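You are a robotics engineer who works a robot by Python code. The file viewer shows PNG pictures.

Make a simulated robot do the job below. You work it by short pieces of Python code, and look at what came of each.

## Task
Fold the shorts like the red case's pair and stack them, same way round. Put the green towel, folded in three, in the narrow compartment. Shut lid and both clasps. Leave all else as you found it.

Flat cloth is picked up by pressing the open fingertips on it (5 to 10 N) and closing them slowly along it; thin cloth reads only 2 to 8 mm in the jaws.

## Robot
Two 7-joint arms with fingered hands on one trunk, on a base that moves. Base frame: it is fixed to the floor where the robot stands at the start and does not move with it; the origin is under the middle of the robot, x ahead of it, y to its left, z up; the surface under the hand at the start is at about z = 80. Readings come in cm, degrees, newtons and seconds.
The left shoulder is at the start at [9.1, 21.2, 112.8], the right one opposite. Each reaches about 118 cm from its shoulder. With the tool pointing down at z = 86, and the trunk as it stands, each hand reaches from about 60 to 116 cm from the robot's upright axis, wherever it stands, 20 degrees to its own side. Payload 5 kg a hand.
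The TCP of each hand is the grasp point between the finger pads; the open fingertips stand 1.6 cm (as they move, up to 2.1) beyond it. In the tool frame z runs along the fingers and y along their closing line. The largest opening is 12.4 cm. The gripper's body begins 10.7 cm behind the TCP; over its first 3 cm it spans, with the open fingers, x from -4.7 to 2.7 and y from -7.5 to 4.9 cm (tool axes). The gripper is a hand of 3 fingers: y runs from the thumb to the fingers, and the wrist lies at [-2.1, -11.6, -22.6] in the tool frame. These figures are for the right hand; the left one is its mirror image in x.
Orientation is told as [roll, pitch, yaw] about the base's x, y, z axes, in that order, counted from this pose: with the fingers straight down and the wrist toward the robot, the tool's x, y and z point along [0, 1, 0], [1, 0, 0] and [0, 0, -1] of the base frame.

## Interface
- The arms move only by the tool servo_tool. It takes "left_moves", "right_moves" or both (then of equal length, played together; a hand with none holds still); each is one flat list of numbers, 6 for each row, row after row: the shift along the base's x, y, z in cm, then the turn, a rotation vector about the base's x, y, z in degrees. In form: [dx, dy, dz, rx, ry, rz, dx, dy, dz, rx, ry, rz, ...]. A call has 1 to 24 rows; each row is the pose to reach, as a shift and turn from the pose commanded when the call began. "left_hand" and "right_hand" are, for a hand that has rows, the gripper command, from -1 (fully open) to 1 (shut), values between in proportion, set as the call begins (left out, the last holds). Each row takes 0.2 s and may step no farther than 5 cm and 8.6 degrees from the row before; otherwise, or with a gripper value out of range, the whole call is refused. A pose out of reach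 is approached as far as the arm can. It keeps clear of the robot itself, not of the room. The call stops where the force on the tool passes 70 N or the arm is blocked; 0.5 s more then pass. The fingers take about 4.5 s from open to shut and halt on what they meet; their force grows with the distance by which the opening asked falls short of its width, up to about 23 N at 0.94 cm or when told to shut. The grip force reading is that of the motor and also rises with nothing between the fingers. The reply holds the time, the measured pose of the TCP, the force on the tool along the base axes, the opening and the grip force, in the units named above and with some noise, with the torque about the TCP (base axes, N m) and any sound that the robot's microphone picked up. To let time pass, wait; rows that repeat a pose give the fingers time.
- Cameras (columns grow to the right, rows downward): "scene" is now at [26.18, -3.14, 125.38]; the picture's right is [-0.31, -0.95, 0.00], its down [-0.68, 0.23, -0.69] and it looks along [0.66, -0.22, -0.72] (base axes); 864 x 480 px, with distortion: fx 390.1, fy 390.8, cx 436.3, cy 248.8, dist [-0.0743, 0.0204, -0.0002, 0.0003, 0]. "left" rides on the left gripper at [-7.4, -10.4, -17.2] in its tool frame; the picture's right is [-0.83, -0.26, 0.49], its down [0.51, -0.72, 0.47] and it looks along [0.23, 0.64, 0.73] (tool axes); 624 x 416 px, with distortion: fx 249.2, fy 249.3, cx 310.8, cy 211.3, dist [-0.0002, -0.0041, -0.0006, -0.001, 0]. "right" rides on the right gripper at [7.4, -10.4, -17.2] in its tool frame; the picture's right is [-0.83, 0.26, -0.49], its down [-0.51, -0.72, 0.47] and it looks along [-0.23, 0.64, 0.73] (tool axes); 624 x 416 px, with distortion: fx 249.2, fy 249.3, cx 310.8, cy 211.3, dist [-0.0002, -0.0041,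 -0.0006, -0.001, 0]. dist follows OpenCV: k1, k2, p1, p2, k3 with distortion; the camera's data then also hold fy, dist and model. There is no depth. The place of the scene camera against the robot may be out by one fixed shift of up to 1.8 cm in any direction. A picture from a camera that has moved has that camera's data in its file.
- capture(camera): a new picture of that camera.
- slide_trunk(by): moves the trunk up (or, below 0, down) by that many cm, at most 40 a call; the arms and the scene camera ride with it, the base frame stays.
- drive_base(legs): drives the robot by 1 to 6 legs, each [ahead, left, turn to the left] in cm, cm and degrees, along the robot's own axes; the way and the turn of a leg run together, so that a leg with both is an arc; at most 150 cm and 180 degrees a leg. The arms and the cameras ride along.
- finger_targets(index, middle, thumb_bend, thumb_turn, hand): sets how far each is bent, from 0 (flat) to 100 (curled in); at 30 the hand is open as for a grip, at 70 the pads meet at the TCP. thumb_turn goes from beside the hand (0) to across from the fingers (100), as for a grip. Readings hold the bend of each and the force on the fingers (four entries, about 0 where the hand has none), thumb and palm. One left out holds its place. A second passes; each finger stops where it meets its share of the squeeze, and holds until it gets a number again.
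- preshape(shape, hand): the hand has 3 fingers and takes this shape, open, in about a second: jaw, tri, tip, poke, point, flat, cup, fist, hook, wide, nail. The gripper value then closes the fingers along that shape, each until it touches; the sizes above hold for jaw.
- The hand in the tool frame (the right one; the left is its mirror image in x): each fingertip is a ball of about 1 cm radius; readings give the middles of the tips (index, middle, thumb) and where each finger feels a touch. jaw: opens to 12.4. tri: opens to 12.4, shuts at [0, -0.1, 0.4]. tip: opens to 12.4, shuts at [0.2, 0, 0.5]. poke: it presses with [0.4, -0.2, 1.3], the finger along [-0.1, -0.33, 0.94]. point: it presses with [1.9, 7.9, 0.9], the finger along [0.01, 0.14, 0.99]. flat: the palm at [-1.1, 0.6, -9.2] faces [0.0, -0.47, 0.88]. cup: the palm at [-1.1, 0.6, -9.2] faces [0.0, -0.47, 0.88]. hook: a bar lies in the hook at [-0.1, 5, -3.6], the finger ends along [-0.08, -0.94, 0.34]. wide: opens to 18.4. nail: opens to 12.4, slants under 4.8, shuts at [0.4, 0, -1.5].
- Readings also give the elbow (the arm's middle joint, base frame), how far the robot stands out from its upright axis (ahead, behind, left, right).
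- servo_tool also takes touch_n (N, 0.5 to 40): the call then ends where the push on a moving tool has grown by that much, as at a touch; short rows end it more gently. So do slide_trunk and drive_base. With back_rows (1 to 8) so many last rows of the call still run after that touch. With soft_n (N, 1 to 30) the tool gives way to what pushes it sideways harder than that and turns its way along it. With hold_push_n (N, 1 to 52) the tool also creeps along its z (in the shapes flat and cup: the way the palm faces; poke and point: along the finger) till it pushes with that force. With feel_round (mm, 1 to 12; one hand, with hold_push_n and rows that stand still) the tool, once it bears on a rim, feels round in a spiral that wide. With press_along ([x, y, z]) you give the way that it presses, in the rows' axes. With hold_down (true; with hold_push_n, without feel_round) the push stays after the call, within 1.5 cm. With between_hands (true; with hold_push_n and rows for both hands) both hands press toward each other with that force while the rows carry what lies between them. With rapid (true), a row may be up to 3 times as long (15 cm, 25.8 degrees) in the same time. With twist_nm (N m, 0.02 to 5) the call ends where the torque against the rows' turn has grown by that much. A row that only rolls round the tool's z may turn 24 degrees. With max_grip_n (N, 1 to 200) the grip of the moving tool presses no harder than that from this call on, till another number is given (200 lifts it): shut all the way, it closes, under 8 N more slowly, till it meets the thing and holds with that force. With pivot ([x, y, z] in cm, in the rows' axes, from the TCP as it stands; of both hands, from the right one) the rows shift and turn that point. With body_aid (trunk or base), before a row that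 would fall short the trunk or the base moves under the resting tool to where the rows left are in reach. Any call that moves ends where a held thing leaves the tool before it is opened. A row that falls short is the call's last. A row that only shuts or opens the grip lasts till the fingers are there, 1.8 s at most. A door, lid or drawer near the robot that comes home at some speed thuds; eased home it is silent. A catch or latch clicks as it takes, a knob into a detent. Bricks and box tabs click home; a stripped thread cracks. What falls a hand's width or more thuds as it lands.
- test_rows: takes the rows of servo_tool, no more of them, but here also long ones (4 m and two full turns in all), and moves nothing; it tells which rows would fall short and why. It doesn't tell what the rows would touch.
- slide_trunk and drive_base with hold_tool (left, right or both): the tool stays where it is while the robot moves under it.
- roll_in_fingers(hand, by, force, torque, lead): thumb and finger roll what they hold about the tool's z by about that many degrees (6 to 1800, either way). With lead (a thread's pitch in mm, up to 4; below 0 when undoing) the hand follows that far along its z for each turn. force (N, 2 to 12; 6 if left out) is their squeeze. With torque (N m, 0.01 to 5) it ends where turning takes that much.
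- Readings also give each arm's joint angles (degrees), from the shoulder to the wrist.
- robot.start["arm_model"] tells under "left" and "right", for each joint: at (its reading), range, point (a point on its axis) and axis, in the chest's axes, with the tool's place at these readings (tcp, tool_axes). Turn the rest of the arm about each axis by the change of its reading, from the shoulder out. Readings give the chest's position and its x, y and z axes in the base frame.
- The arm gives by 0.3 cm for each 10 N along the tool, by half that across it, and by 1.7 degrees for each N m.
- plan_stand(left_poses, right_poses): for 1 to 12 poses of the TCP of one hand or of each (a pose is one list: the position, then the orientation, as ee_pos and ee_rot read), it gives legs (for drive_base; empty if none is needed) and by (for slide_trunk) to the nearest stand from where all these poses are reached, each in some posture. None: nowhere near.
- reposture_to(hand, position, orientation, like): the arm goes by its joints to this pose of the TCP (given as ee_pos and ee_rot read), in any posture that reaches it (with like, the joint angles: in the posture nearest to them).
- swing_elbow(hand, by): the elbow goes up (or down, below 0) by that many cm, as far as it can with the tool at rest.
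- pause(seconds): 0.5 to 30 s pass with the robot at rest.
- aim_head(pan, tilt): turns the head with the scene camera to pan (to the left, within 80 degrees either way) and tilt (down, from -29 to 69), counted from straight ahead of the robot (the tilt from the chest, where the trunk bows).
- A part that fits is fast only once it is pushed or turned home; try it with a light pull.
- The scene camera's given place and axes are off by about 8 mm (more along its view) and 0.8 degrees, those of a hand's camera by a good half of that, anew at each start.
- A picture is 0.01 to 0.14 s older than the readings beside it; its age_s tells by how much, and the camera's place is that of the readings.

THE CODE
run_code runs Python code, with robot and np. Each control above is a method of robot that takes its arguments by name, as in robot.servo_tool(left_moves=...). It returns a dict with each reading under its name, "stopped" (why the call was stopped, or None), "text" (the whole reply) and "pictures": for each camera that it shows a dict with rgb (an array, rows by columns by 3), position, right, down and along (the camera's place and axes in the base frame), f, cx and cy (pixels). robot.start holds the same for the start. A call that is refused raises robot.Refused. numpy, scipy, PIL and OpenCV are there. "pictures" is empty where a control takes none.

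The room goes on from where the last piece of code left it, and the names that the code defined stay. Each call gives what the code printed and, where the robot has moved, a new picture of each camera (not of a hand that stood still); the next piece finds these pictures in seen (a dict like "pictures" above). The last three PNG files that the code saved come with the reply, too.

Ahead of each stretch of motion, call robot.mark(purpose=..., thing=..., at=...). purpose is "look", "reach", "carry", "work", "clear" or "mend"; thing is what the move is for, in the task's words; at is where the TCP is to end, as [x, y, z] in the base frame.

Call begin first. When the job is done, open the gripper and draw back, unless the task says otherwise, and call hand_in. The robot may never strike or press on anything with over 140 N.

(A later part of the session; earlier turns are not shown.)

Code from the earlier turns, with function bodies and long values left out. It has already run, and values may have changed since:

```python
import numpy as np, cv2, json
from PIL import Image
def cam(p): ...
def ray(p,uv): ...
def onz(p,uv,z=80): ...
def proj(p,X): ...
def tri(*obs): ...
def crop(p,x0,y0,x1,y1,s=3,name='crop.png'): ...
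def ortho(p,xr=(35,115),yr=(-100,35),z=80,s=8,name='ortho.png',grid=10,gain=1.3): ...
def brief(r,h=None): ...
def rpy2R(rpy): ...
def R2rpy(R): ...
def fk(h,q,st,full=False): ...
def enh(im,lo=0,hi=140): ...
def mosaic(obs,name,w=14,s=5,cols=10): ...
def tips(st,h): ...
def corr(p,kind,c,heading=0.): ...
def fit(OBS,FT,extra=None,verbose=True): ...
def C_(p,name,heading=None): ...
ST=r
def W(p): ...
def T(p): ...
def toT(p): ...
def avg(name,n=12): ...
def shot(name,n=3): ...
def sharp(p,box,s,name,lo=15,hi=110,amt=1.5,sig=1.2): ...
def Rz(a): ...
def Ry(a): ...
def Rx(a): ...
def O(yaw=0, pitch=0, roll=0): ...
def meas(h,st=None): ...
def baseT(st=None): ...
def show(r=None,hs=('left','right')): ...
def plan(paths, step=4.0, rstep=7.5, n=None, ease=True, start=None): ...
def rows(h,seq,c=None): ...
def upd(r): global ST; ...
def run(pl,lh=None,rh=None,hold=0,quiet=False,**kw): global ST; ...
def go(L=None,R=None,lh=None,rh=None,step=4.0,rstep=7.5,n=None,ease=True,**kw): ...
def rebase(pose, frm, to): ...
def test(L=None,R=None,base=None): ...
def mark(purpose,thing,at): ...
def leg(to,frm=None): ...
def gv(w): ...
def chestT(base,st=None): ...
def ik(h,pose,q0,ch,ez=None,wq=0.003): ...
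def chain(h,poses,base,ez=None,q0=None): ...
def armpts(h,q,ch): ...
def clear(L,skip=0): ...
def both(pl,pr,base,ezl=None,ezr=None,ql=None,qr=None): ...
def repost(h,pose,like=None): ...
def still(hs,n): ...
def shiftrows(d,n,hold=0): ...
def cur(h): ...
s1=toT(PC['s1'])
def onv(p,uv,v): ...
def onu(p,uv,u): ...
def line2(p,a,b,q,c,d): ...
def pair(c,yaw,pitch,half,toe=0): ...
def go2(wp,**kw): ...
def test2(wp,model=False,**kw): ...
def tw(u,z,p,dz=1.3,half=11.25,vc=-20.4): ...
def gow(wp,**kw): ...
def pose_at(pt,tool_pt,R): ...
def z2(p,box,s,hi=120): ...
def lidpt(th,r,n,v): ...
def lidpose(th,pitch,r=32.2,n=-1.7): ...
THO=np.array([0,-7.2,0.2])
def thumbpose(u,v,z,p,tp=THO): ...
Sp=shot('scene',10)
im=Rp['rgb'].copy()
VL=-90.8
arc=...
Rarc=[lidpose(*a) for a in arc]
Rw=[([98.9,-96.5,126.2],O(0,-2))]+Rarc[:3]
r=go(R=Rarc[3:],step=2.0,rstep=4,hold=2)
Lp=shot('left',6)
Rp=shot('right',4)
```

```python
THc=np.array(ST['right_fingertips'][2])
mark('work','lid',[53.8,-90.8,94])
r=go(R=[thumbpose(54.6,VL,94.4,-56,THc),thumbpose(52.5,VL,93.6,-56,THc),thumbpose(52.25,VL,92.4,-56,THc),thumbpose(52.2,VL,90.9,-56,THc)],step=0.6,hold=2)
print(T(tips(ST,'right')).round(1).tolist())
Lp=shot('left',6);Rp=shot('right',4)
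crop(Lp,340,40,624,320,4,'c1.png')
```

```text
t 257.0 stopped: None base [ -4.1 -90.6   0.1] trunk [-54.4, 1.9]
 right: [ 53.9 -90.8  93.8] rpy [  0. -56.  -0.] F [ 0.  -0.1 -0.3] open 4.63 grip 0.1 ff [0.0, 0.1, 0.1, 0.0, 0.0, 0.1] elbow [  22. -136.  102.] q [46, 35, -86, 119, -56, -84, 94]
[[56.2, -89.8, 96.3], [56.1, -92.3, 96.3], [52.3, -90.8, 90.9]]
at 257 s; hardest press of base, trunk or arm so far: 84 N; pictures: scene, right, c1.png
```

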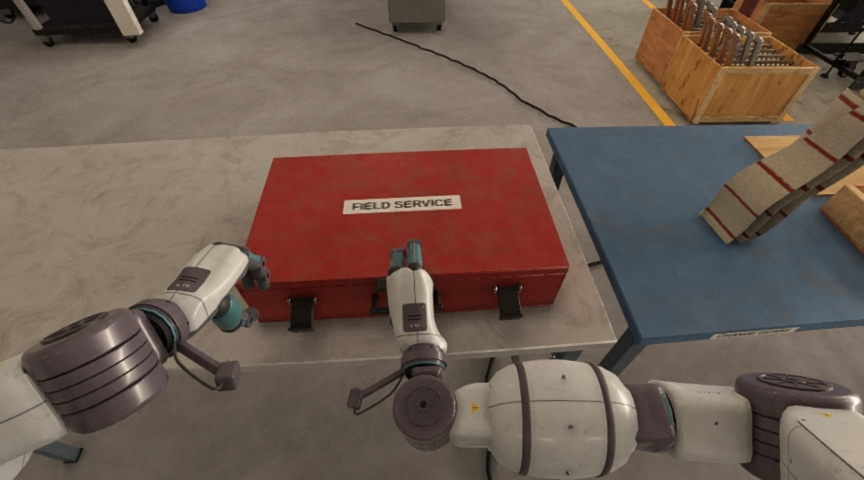

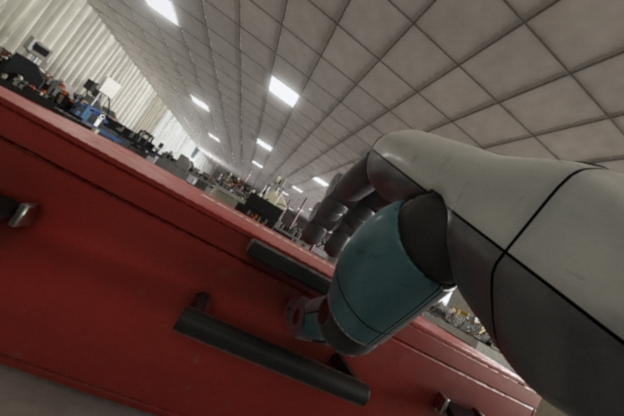

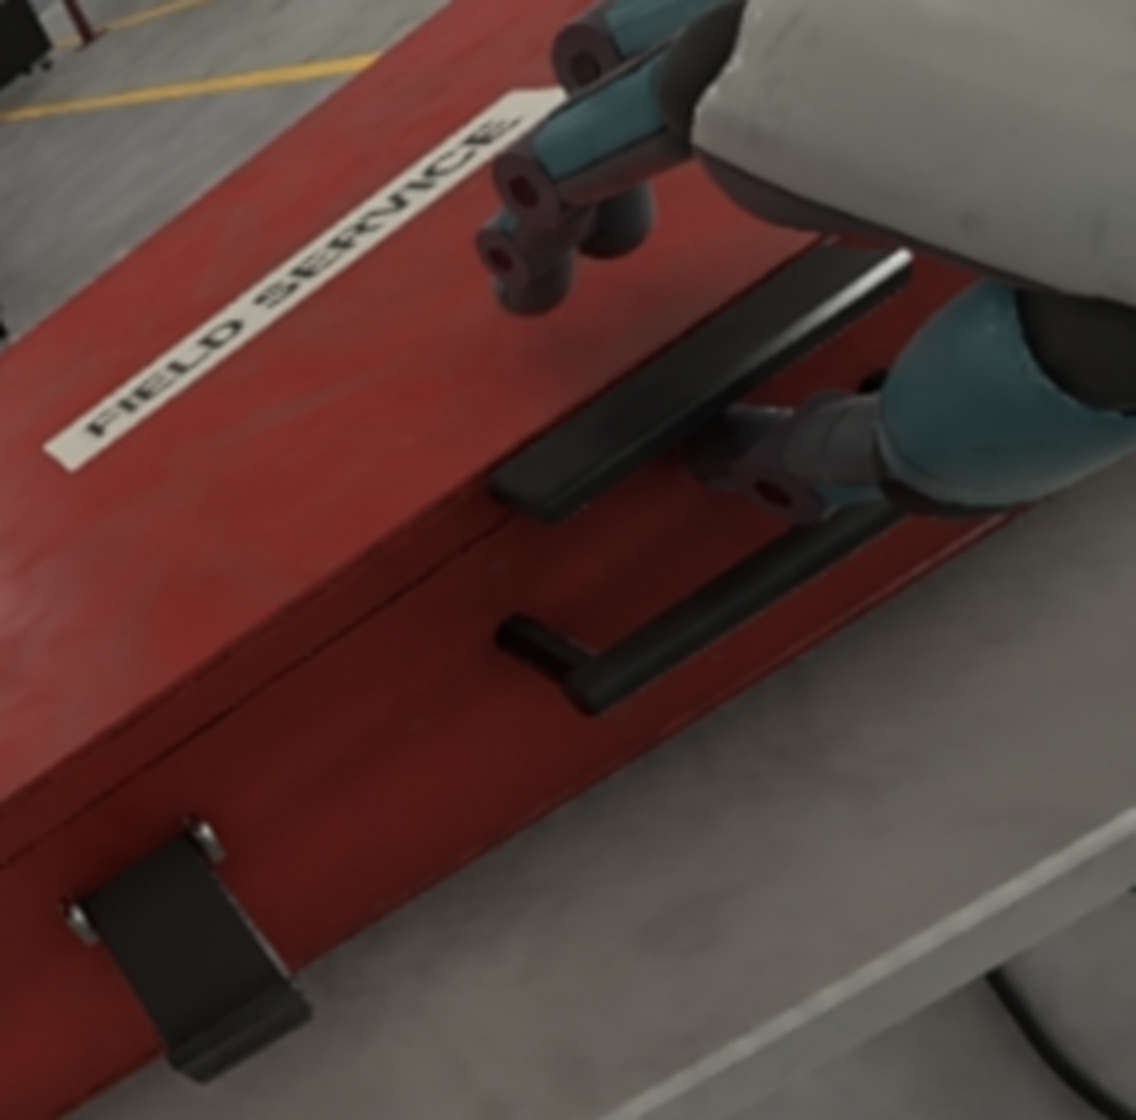

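```python
print(meas('left'),meas('right'))
print(baseT())
p=shot('scene',3)
from PIL import Image
Image.fromarray(p['rgb'].astype(np.uint8)).resize((1728,960),Image.LANCZOS).save('s.png')
```

```text
(array([ 46.13240509, -68.20348379,  99.86      ]), array([[ 0.11108168,  0.932487  ,  0.34369879],
       [ 0.99321456, -0.1161474 , -0.00588308],
       [ 0.03443382,  0.34202014, -0.93906152]])) (array([ 53.85874675, -90.77620282,  93.84      ]), array([[-0.0011383 ,  0.56352519,  0.8260981 ],
       [ 0.99999742, -0.00098354,  0.00204884],
       [ 0.00196707,  0.82609829, -0.56352262]]))
[ -4.06292734 -90.55243907   0.1       ]
at 257 s; hardest press of base, trunk or arm so far: 84 N; pictures: s.png
```

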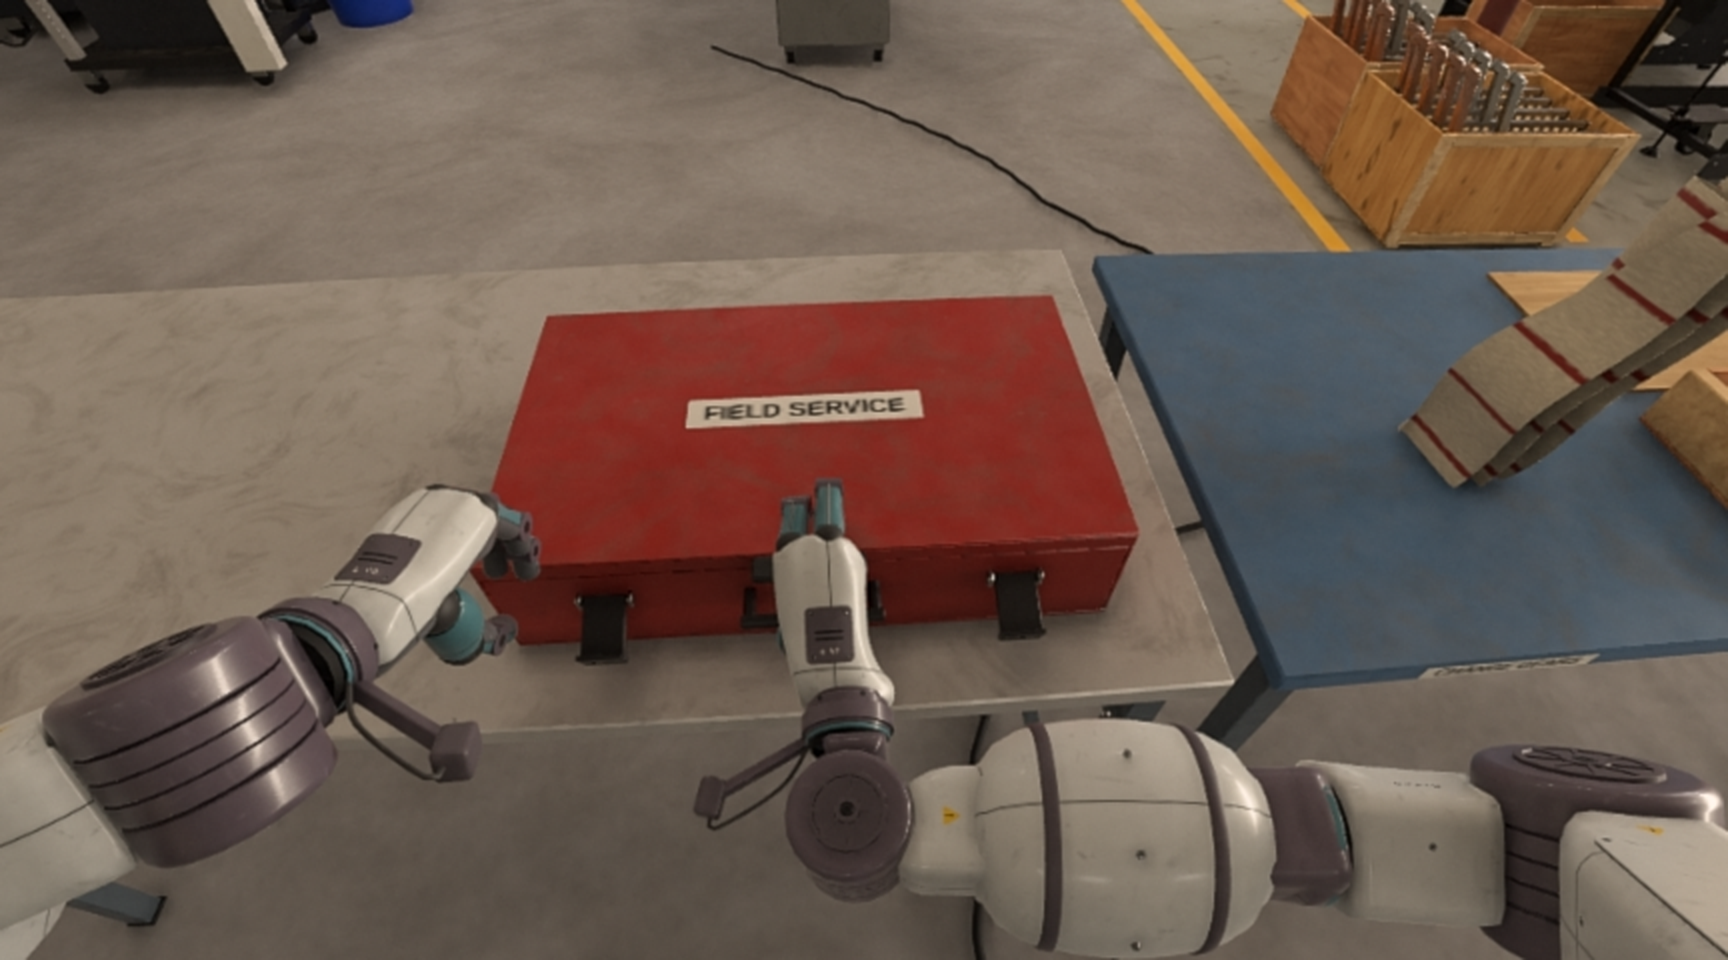

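```python
pl_=shot('left',3);pr_=shot('right',3);ps_=p
Image.fromarray(pl_['rgb'].astype(np.uint8)).resize((1560,1040),Image.LANCZOS).save('l.png')
Image.fromarray(pr_['rgb'].astype(np.uint8)).resize((1560,1040),Image.LANCZOS).save('r.png')
crop(ps_,230,250,590,360,5,'c.png')
print(ST['text'])
print(THO)
```

```text
time: 257.0
left_ee_pos: [37.86, -73.12, 99.86]
left_ee_rot: [2.1, -20.0, -13.8]
left_wrist_force: [-0.2, 0.0, 0.3]
left_mean force: [-0.14, -0.08, 0.29]
left_wrist_torque: [0.03, 0.01, 0.01]
left_opening: 2.76
left_gripper_force: 0.0
left_shape: jaw
left_bend: [62.0, 61.0, 61.0, 100.0]
left_finger forces: [0.1, 0.1, 0.1, 0.0, 0.0, 0.0]
left_fingertips: [[-0.92, 2.32, 0.44], [1.56, 2.32, 0.49], [-0.01, -2.41, 0.33]]
left_joint angles: [28.5, 68.4, -45.7, 143.7, 3.9, -66.1, 68.7]
left_elbow: [3.38, -26.4, 117.8]
right_ee_pos: [42.9, -96.44, 93.84]
right_ee_rot: [0.2, -55.7, -6.8]
right_wrist_force: [0.0, -0.1, -0.3]
right_mean force: [-0.08, -0.47, -0.2]
right_wrist_torque: [0.01, -0.07, 0.03]
right_opening: 4.63
right_gripper_force: 0.1
right_shape: jaw
right_bend: [55.0, 55.0, 54.0, 100.0]
right_finger forces: [0.0, 0.1, 0.1, 0.0, 0.0, 0.1]
right_fingertips: [[0.93, 3.32, 0.53], [-1.52, 3.33, 0.43], [-0.05, -3.34, 0.37]]
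right_joint angles: [45.9, 35.1, -86.1, 118.7, -56.3, -83.7, 93.7]
right_elbow: [5.61, -137.9, 102.4]
right joints allow a turn about the tool's z of: [160.0, -300.0]
trunk travel left (down, up): [-54.4, 1.9]
robot x, y, heading: [-14.6, -89.46, -6.6]
stands out: [62.0, 26.0, 73.0, 53.0]
chest position: [-14.42, -89.46, 136.58]
chest axes: [[0.9738, -0.1149, -0.1962], [0.1172, 0.9931, 0.0], [0.1949, -0.023, 0.9806]]
head pan, tilt: [-3.9, 50.1]
hardest press of base, trunk or arm so far: 84 N
stops so far: 3
[ 0.  -7.2  0.2]
at 257 s; hardest press of base, trunk or arm so far: 84 N; pictures: l.png, r.png, c.png
```

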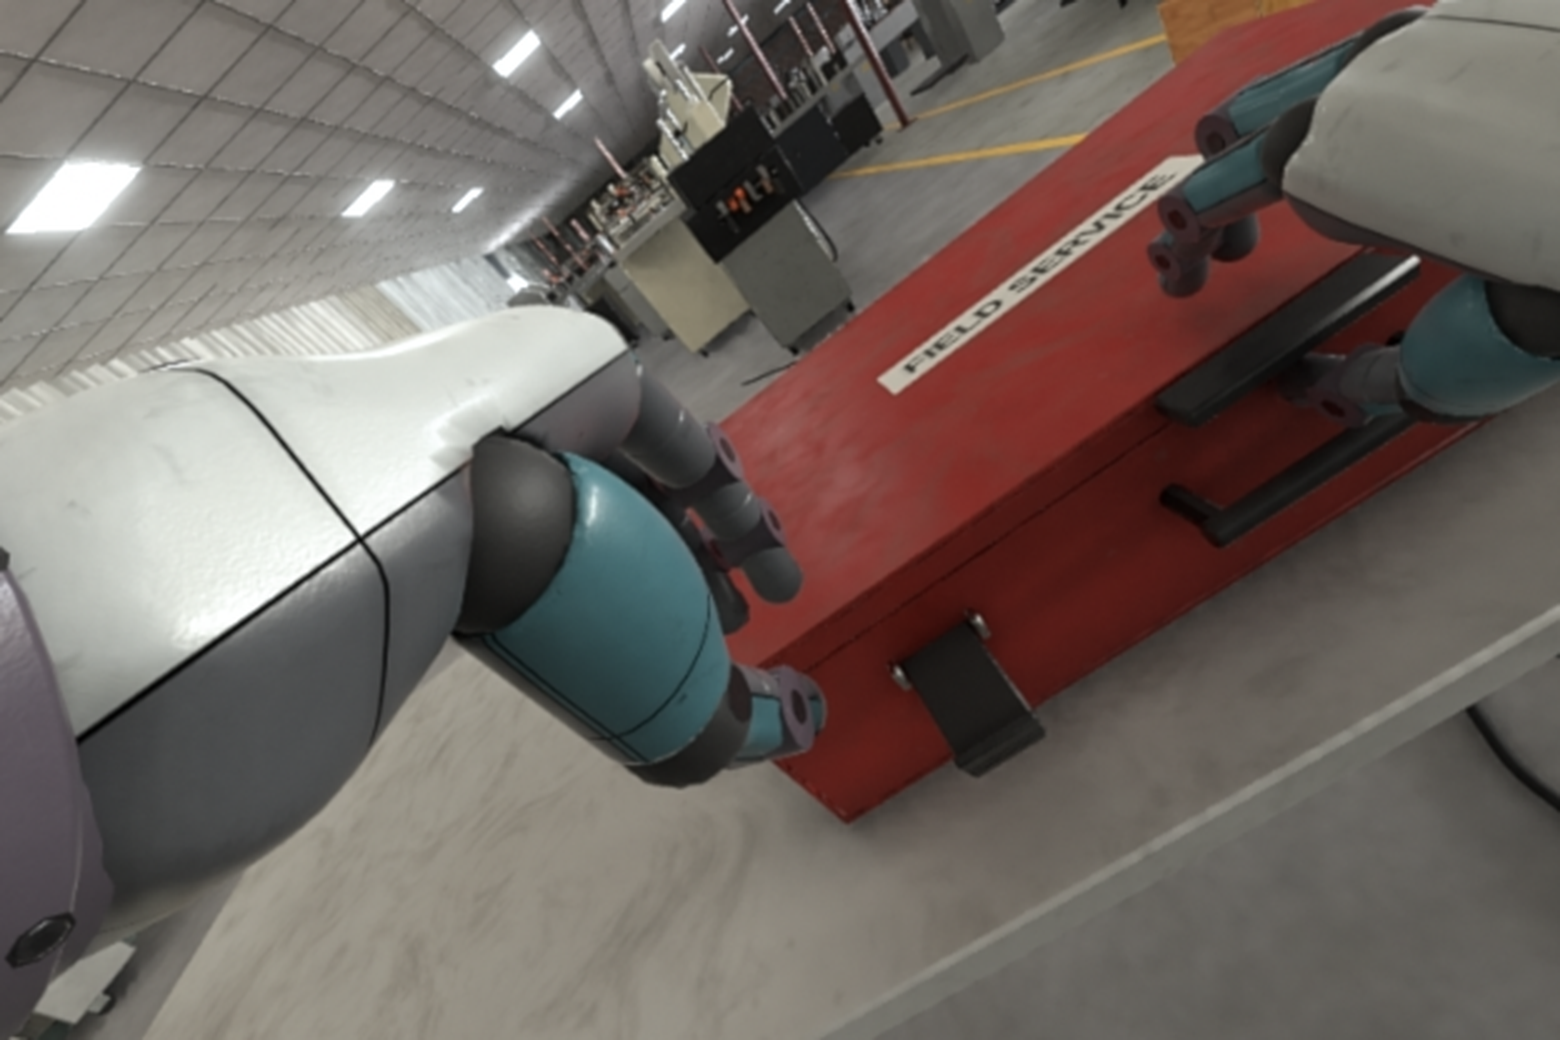

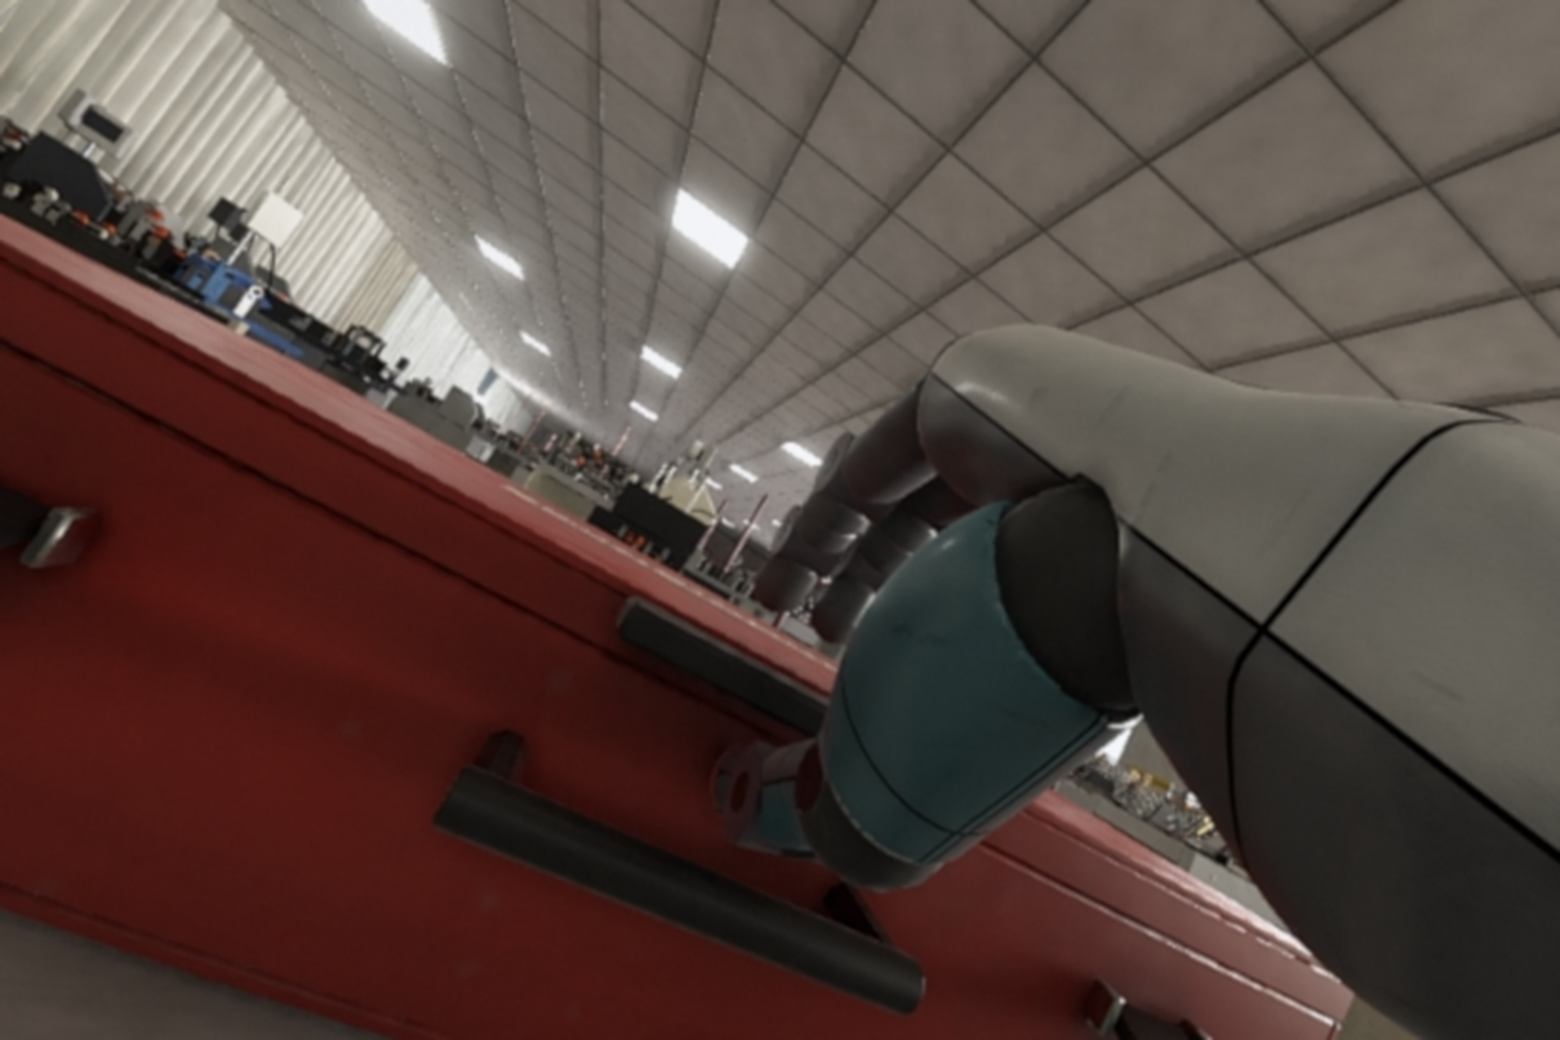

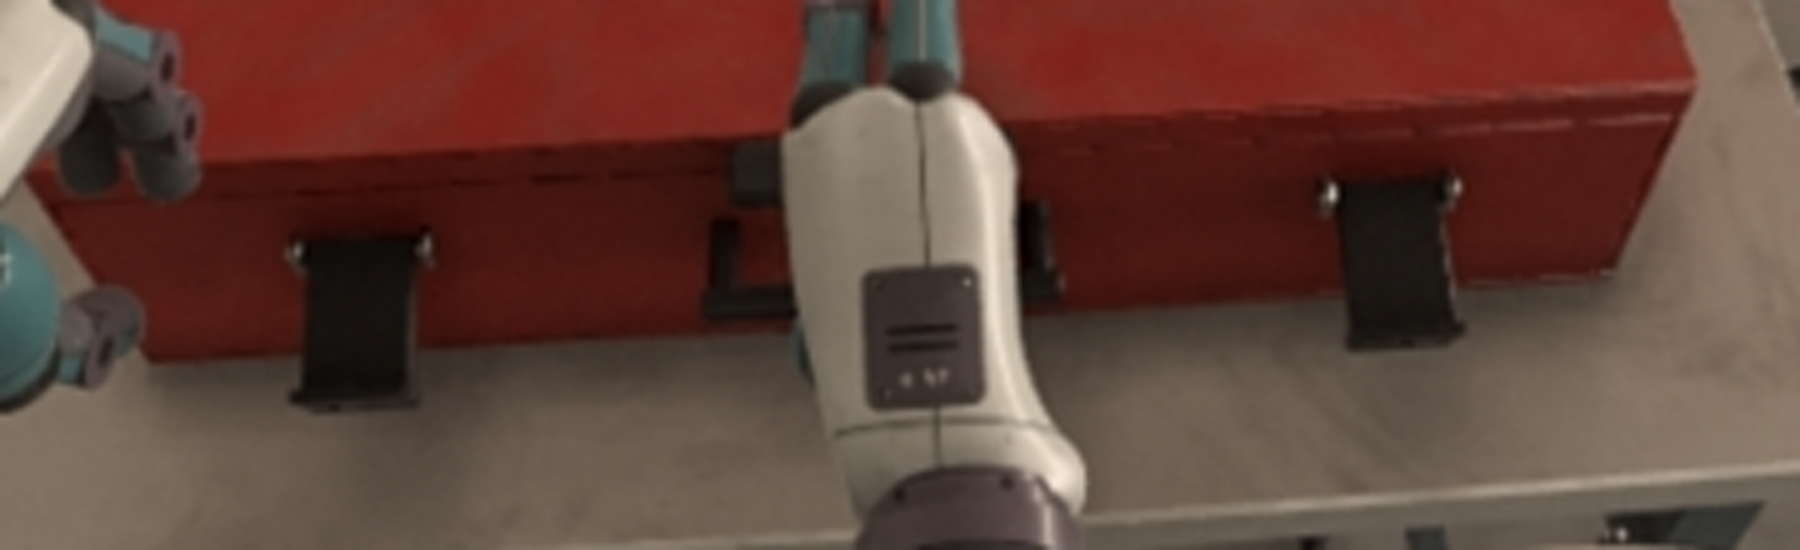

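```python
HG=np.array([53.0,88.3]);VL,VR=-71.65,-109.8
def arcpt(phi,r=3.6,off=1.3):
    a=np.radians(phi);d=np.array([-np.cos(a),np.sin(a)]);n=np.array([-np.sin(a),-np.cos(a)])
    return HG+r*d+off*n
for ph in (-15,0,20,40,60,75,90): print(ph,arcpt(ph).round(2))
for P_ in (-60,-68,-75):
    print('pitch',P_)
    Lw=[thumbpose(43.5,-70.5,92,-42),thumbpose(44.5,VL,86.5,P_+4),thumbpose(45.3,VL,84.4,P_),thumbpose(49,VL,84.4,P_),thumbpose(48.9,VL,89,P_),thumbpose(51.8,VL,91.9,P_)]
    Rw=[thumbpose(46.5,-92,88.3,-57),thumbpose(44.3,-107,86.5,P_+2),thumbpose(45.3,VR,84.4,P_),thumbpose(49,VR,84.4,P_),thumbpose(48.9,VR,89,P_),thumbpose(51.8,VR,91.9,P_)]
    test(L=Lw,R=Rw)
```

```text
-15 [49.86 86.11]
0 [49.4 87. ]
20 [49.17 88.31]
40 [49.41 89.62]
60 [50.07 90.77]
75 [50.81 91.44]
90 [51.7 91.9]
pitch -60
every row is in reach
pitch -68
every row is in reach
pitch -75
every row is in reach
at 257 s; hardest press of base, trunk or arm so far: 84 N; pictures: scene
```

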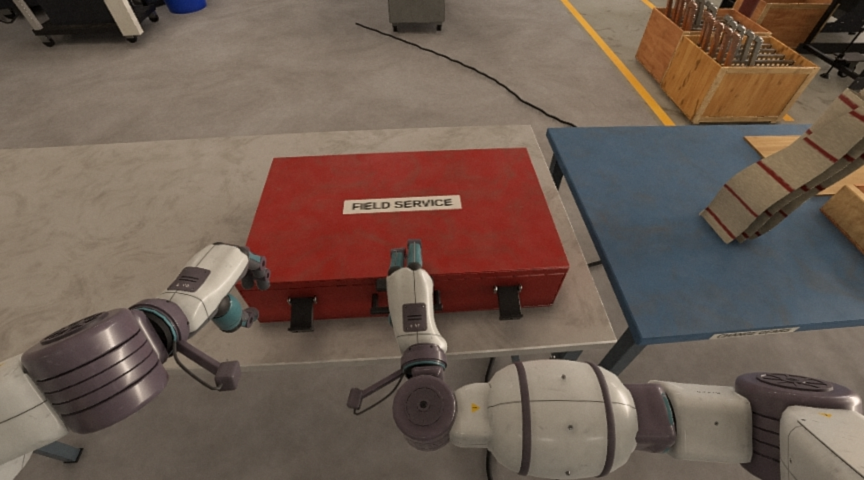

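```python
found=[]
def scan(nm,o,d=0):
    if isinstance(o,dict):
        if 'rgb' in o and 'along' in o: found.append((nm,o));return
        if d<3:
            for k,v in list(o.items()): scan(f'{nm}[{k!r}]',v,d+1)
    elif isinstance(o,(list,tuple)) and d<2 and len(o)<50:
        for i,v in enumerate(o): scan(f'{nm}[{i}]',v,d+1)
for k,v in list(globals().items()):
    if not k.startswith('__') and k not in('found',): scan(k,v)
print(len(found))
pt=np.array([20,-155,100.])
for nm,o in found:
    d=pt-np.array(o['position']);z=d@np.array(o['along'])
    if z>0:
        x=o['cx']+o['f']*(d@np.array(o['right']))/z;y=o['cy']+o['f']*(d@np.array(o['down']))/z
        h,w=o['rgb'].shape[:2]
        if -30<x<w+30 and -30<y<h+30: print(nm,np.round(o['position']),round(x),round(y),w)
```

```text
53
seen['scene'] [  0. -92. 150.] 826 305 864
S1 [ 22.  -9. 127.] 705 79 864
PICS['s1'] [ 22.  -9. 127.] 705 79 864
PC['s1'] [ 23. -11. 126.] 704 80 864
s1 [ 25.  -9. 126.] 780 87 864
at 257 s; hardest press of base, trunk or arm so far: 84 N; pictures: none, as the robot has not moved
```

```python
Image.fromarray(np.asarray(s1['rgb']).astype(np.uint8)).resize((1728,960),Image.LANCZOS).save('s1.png')
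```

```text
at 257 s; hardest press of base, trunk or arm so far: 84 N; pictures: s1.png
```

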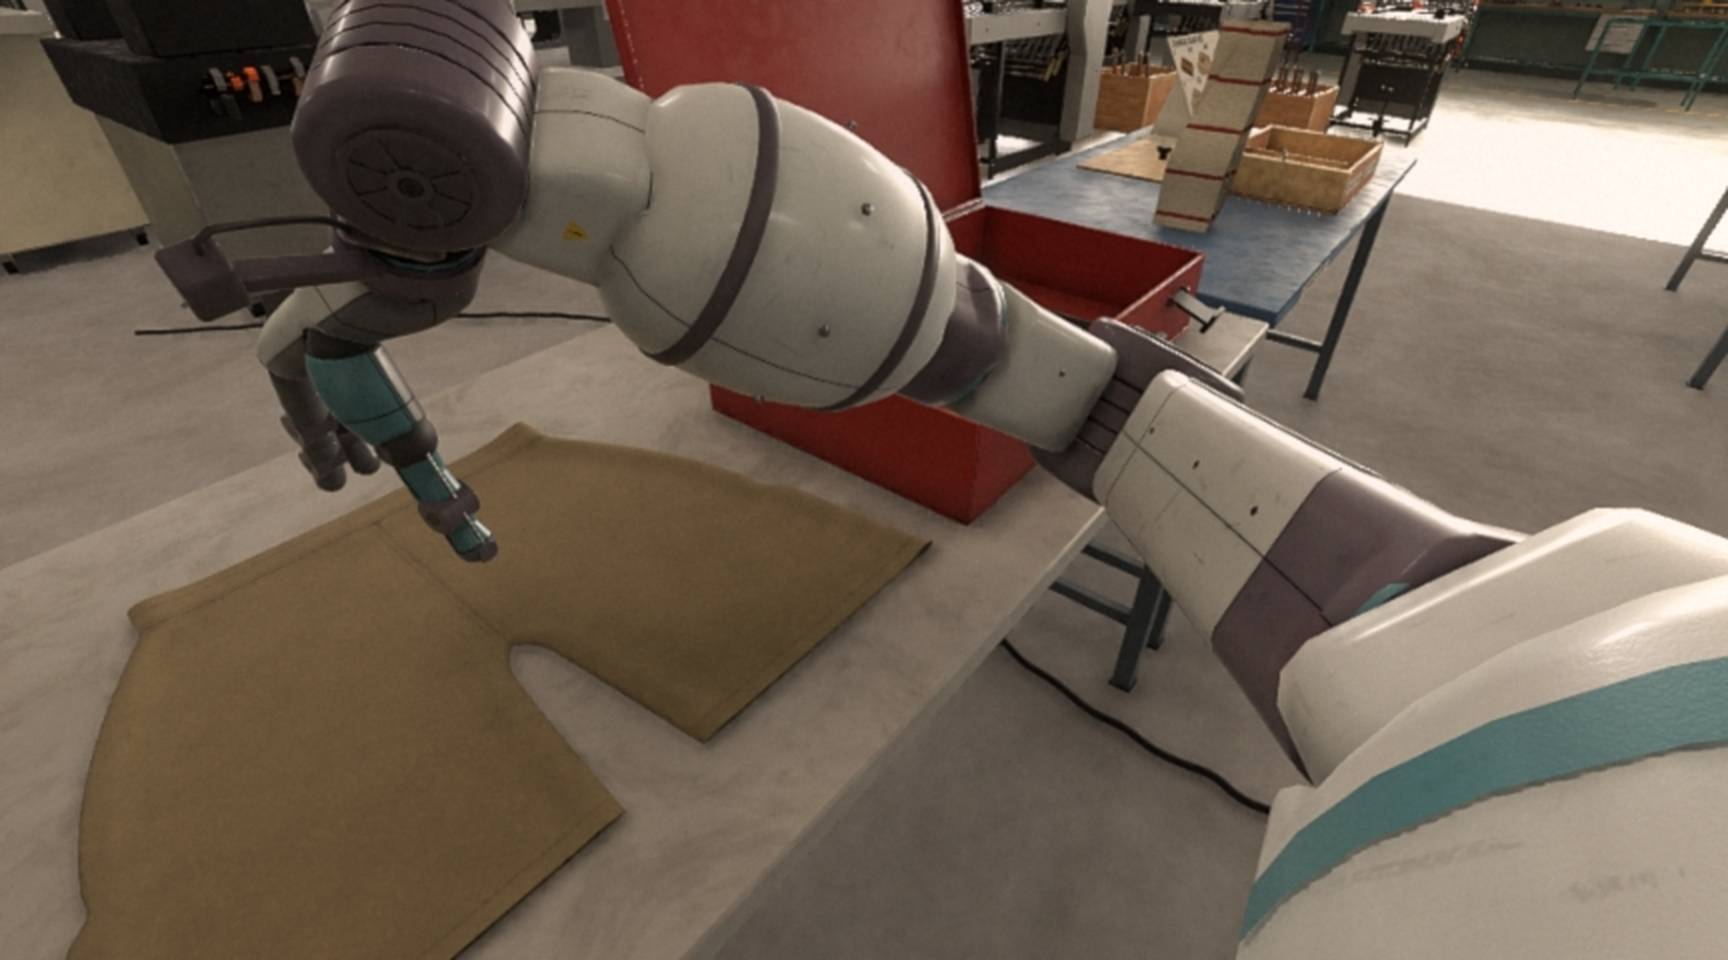

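```python
PC_=-68
Lw=[(np.array([46.2,-69.0,98.3]),O(-4,-31)),(np.array([46.5,-70.3,96.0]),O(-2,-46)),(np.array([47.0,-71.4,93.0]),O(0,-61)),thumbpose(45.3,VL,84.4,PC_)]
Rw=[(np.array([48.6,-91.3,94.0]),O(0,-57)),(np.array([46.8,-99.0,93.8]),O(0,-61)),(np.array([47.0,-107.8,92.6]),O(0,-66)),thumbpose(45.3,VR,84.4,PC_)]
test(L=Lw,R=Rw)
mark('reach','both clasps',Rw[-1][0])
r=go(L=Lw,R=Rw,lh=-1,rh=-1,n=17)
for h in('left','right'): print(h,[T(x).round(1) for x in tips(ST,h)])
```

```text
every row is in reach
t 260.8 stopped: None base [ -4.1 -90.5   0.1] trunk [-54.4, 1.9]
 left: [ 47.8 -71.6  91.2] rpy [ -0. -68.  -0.] F [-0.5 -0.2  0.8] open 11.89 grip 0.0 ff [0.1, 0.0, 0.0, 0.0, 0.0, 0.0] elbow [ -2. -35. 102.] q [7, 49, -51, 119, -90, -63, 114]
 right: [  47.8 -109.7   91.2] rpy [  0. -68.  -1.] F [-0.1 -0.3  0. ] open 11.47 grip 0.1 ff [0.0, 0.0, 0.0, 0.1, 0.1, 0.1] elbow [  12. -149.  110.] q [40, 56, -92, 119, -78, -86, 117]
left [array([ 50.8, -72.5,  97.7]), array([ 50.9, -70. ,  97.7]), array([ 45.3, -71.7,  84.5])]
right [array([  50.9, -108.9,   97.6]), array([  51. , -111.4,   97.7]), array([  45.3, -109.7,   84.4])]
at 261 s; hardest press of base, trunk or arm so far: 84 N; pictures: scene, right, left
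```

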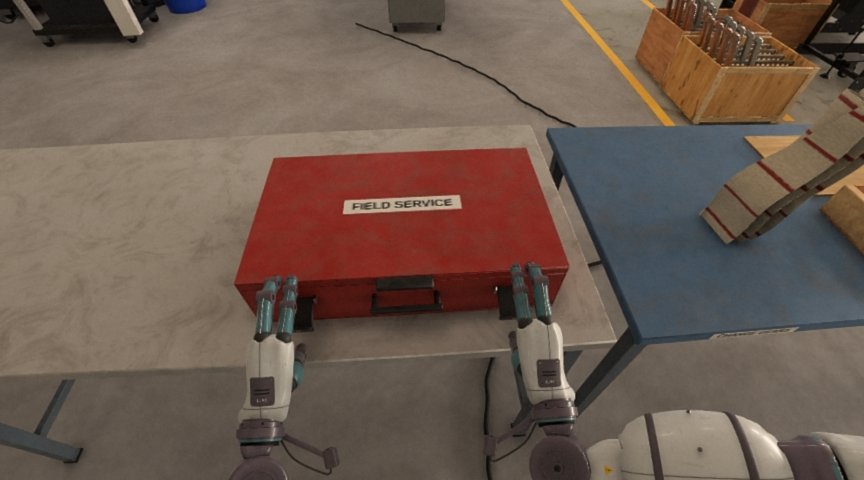

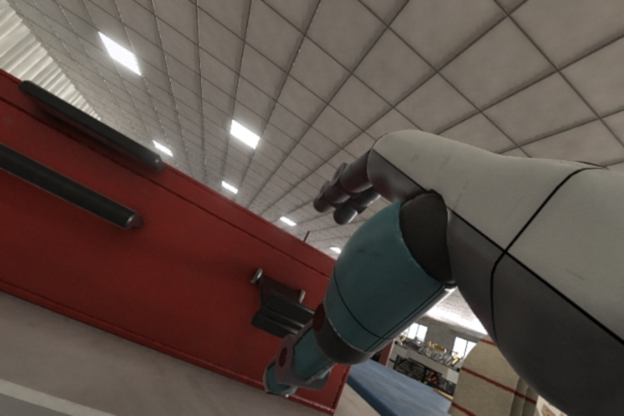

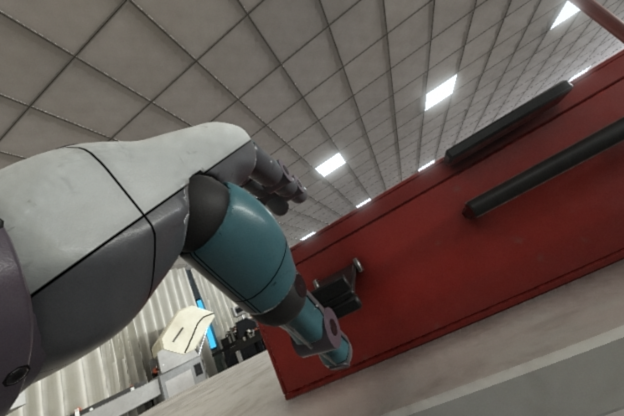

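```python
def overlay(p,pts,box,s,name):
    x0,y0,x1,y1=box
    im=np.clip(p['rgb'][y0:y1,x0:x1].astype(float)*1.9,0,255).astype(np.uint8)
    im=cv2.resize(im,None,fx=s,fy=s,interpolation=cv2.INTER_CUBIC)
    for q,c in pts:
        a=np.array(proj(p,np.array(q,float))).ravel()[:2]
        cv2.circle(im,(int((a[0]-x0+0.5)*s),int((a[1]-y0+0.5)*s)),4,c,-1)
    Image.fromarray(im).save(name)
pl_=shot('left',4);pr_=shot('right',4)
def pts(v,h):
    o=[]
    for dv in(-2,2):
        o+=[([53,v+dv,88.3],(0,255,0)),([47.2,v+dv,87.9],(255,255,0)),([48.1,v+dv,85.9],(0,255,255)),([53.6,v+dv,93.4],(255,0,255))]
    o.append((T(tips(ST,h)[2]),(255,255,255)))
    return o
overlay(pl_,pts(VL,'left'),(250,190,430,390),5,'l.png');overlay(pr_,pts(VR,'right'),(200,210,380,410),5,'r.png')
```

```text
at 265 s; hardest press of base, trunk or arm so far: 84 N; pictures: l.png, r.png
```

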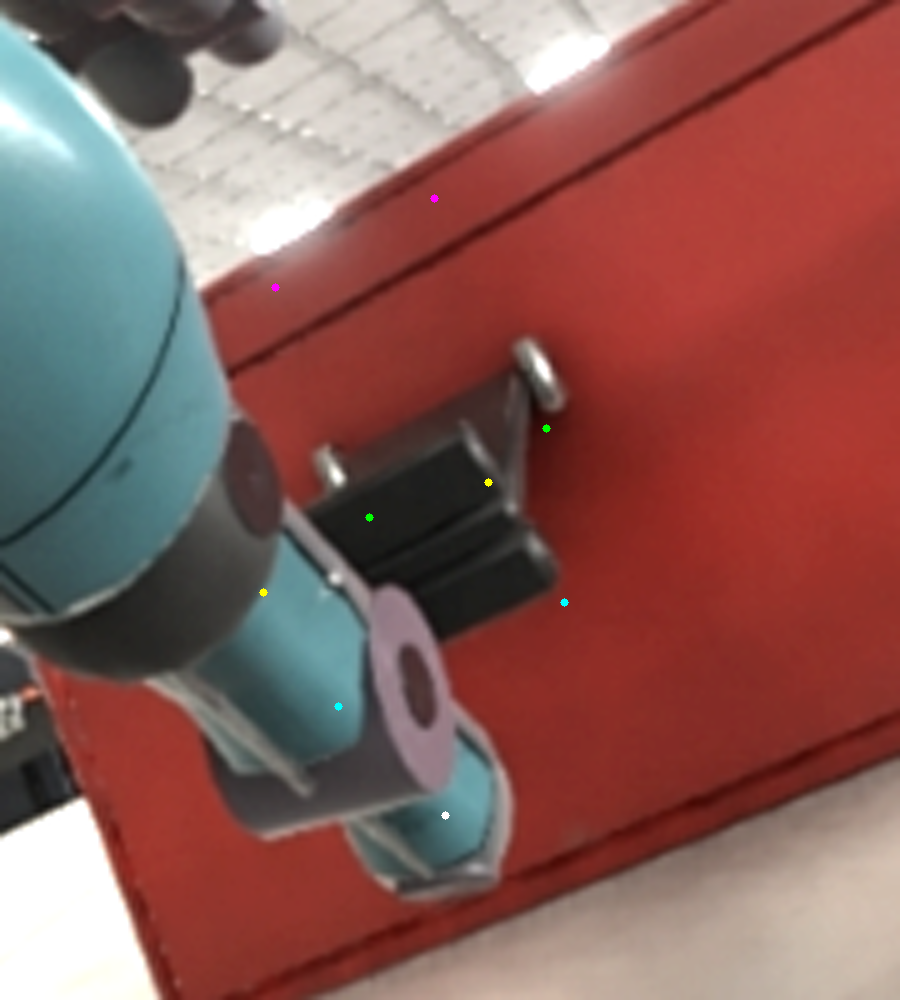

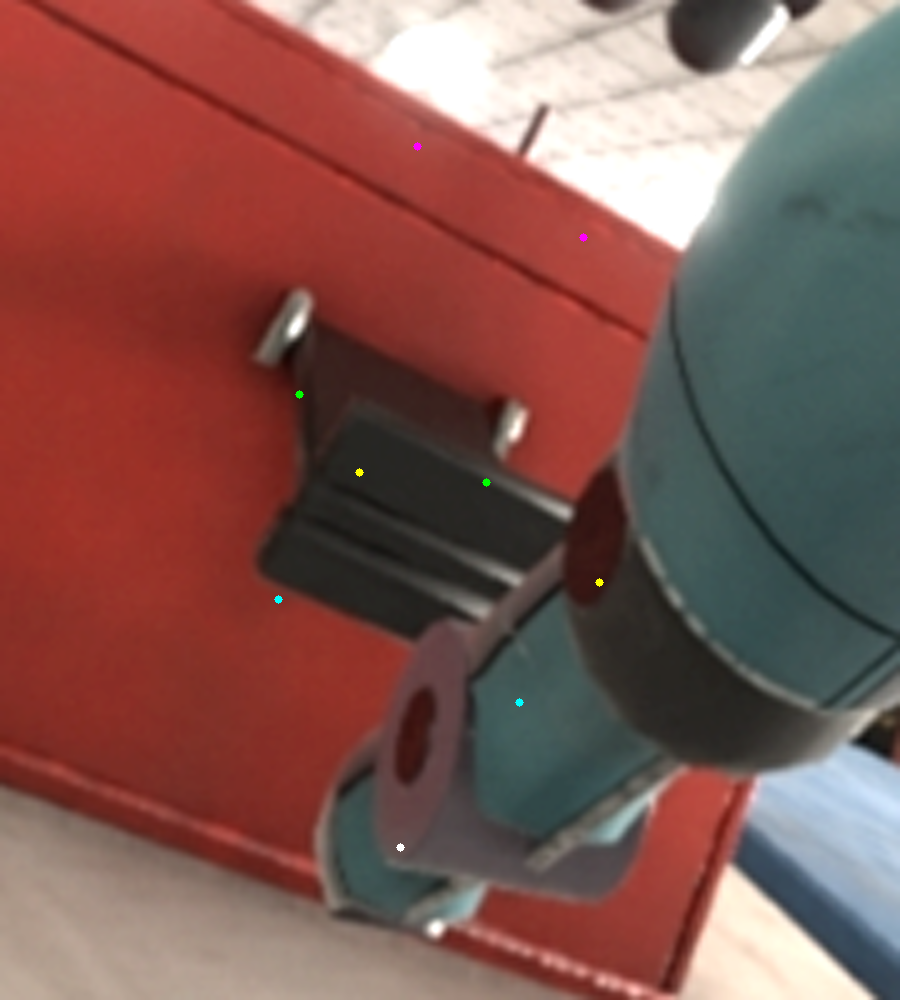

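```python
HG=np.array([53.0,88.9])
path=[(48.0,84.8),(49.3,86.3),(49.25,88.8),(49.55,90.2),(50.2,91.3),(50.9,91.9)]
Lw=[thumbpose(u,VL,z,PC_) for u,z in path];Rw=[thumbpose(u,VR,z,PC_) for u,z in path]
mark('work','both clasps',Rw[-1][0])
r=go(L=Lw,R=Rw,n=18,touch_n=10)
print([l for l in r['text'].split('\n') if 'sound' in l.lower() or 'heard' in l.lower() or 'click' in l.lower()])
for h in('left','right'): print(h,[T(x).round(1) for x in tips(ST,h)])
```

```text
t 267.5 stopped: stopped in row 8 (left hand): the force on the tool changed by as much as was asked; the commanded pose now lies on the row's line, as far along as the tool got base [ -4.1 -90.5   0.1] trunk [-54.4, 1.9]
 left: [ 50.8 -71.7  91.8] rpy [  0. -66.  -0.] F [-10.8  -0.3  -5.7] open 12.39 grip 0.0 ff [0.1, 0.1, 0.0, 0.0, 11.8, 0.1] elbow [ -0. -35. 102.] q [10, 48, -50, 118, -84, -60, 112]
 right: [  50.8 -109.8   91.9] rpy [ -1. -67.   1.] F [-8.2  0.1 -5.2] open 11.58 grip 0.1 ff [0.1, 0.0, 0.1, 0.0, 9.3, 0.0] elbow [  13. -149.  111.] q [43, 56, -90, 118, -75, -82, 117]
[]
left [array([ 54. , -72.6,  98.2]), array([ 54.1, -70.1,  98.2]), array([ 47.9, -71.6,  84.9])]
right [array([  54. , -108.8,   98.3]), array([  54.1, -111.4,   98.4]), array([  48. , -109.8,   85.1])]
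at 268 s; hardest press of base, trunk or arm so far: 84 N; pictures: scene, right, left
```

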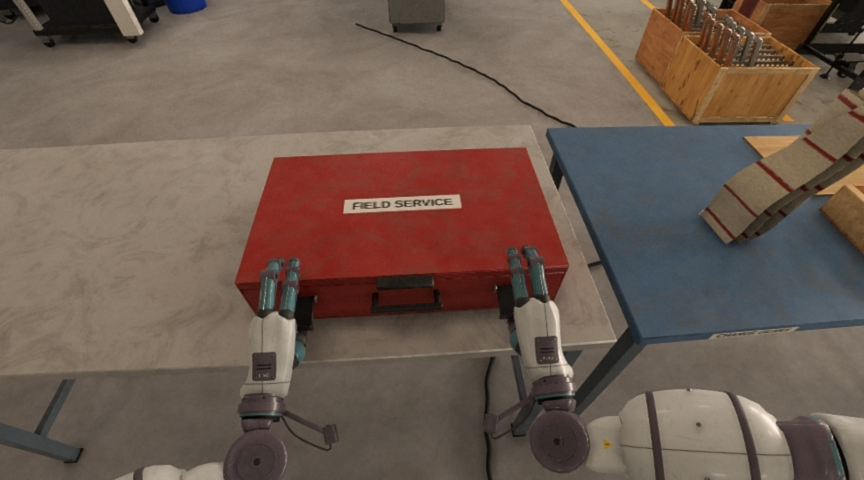

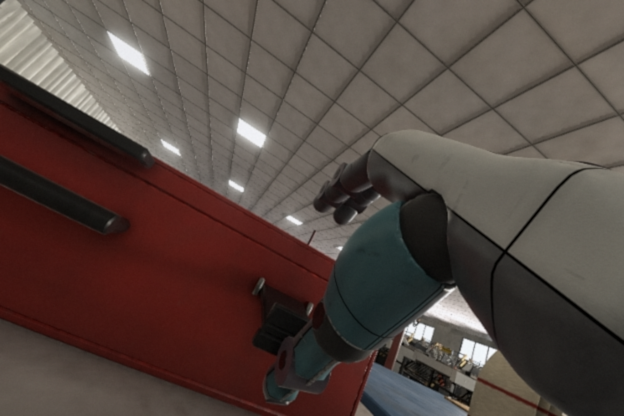

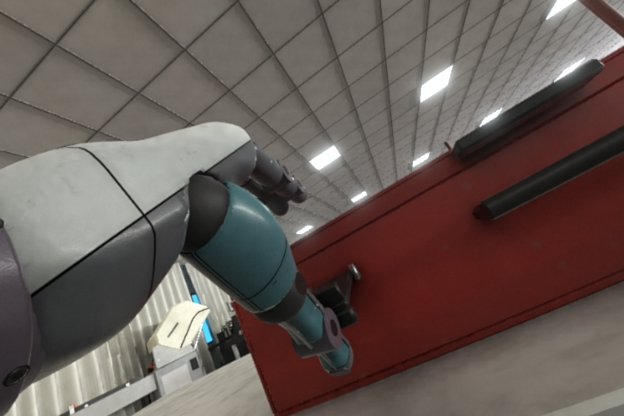

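```python
print(ST['text'])
pl_=shot('left',4);pr_=shot('right',4)
overlay(pl_,[],(250,210,430,400),5,'l.png');overlay(pr_,[],(200,220,380,415),5,'r.png')
```

```text
time: 267.5
left_ee_pos: [42.04, -77.13, 91.81]
left_ee_rot: [0.1, -66.2, -7.0]
left_wrist_force: [-10.8, 1.0, -5.7]
left_wrist_torque: [0.11, 0.48, 0.05]
left_opening: 12.39
left_gripper_force: 0.0
left_shape: jaw
left_bend: [30.0, 30.0, 24.0, 97.0]
left_finger forces: [0.1, 0.1, 0.0, 0.0, 11.8, 0.1]
left_fingertips: [[-0.86, 7.16, 0.39], [1.63, 7.2, 0.51], [0.05, -7.53, 0.17]]
left_touch: [-, -, [-0.03, -6.48, -0.2]]
left_joint angles: [10.4, 48.3, -50.3, 118.2, -84.5, -59.9, 112.0]
left_elbow: [-4.31, -35.21, 102.29]
right_ee_pos: [37.68, -114.96, 91.92]
right_ee_rot: [-0.5, -66.9, -5.7]
right_wrist_force: [-8.1, 1.1, -5.2]
right_wrist_torque: [0.09, 0.35, 0.06]
right_opening: 11.58
right_gripper_force: 0.1
right_shape: jaw
right_bend: [32.0, 30.0, 33.0, 97.0]
right_finger forces: [0.1, 0.0, 0.1, 0.0, 9.3, 0.0]
right_fingertips: [[0.88, 7.1, 0.45], [-1.65, 7.24, 0.46], [-0.01, -7.44, 0.06]]
right_touch: [-, -, [0.04, -6.5, -0.09]]
right_joint angles: [42.6, 56.0, -90.5, 117.9, -75.0, -81.8, 117.1]
right_elbow: [-4.09, -149.91, 110.79]
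left joints allow a turn about the tool's z of: [260.0, -140.0]
right joints allow a turn about the tool's z of: [160.0, -260.0]
trunk travel left (down, up): [-54.4, 1.9]
robot x, y, heading: [-14.61, -89.45, -6.6]
stands out: [60.0, 26.0, 64.0, 67.0]
chest position: [-14.54, -89.44, 136.58]
chest axes: [[0.9741, -0.1149, -0.1946], [0.1172, 0.9931, -0.0001], [0.1933, -0.0227, 0.9809]]
head pan, tilt: [-3.9, 50.1]
hardest press of base, trunk or arm so far: 84 N
stops so far: 3
stopped in row 8 (left hand): the force on the tool changed by as much as was asked; the commanded pose now lies on the row's line, as far along as the tool got
at 271 s; hardest press of base, trunk or arm so far: 84 N; pictures: l.png, r.png
```

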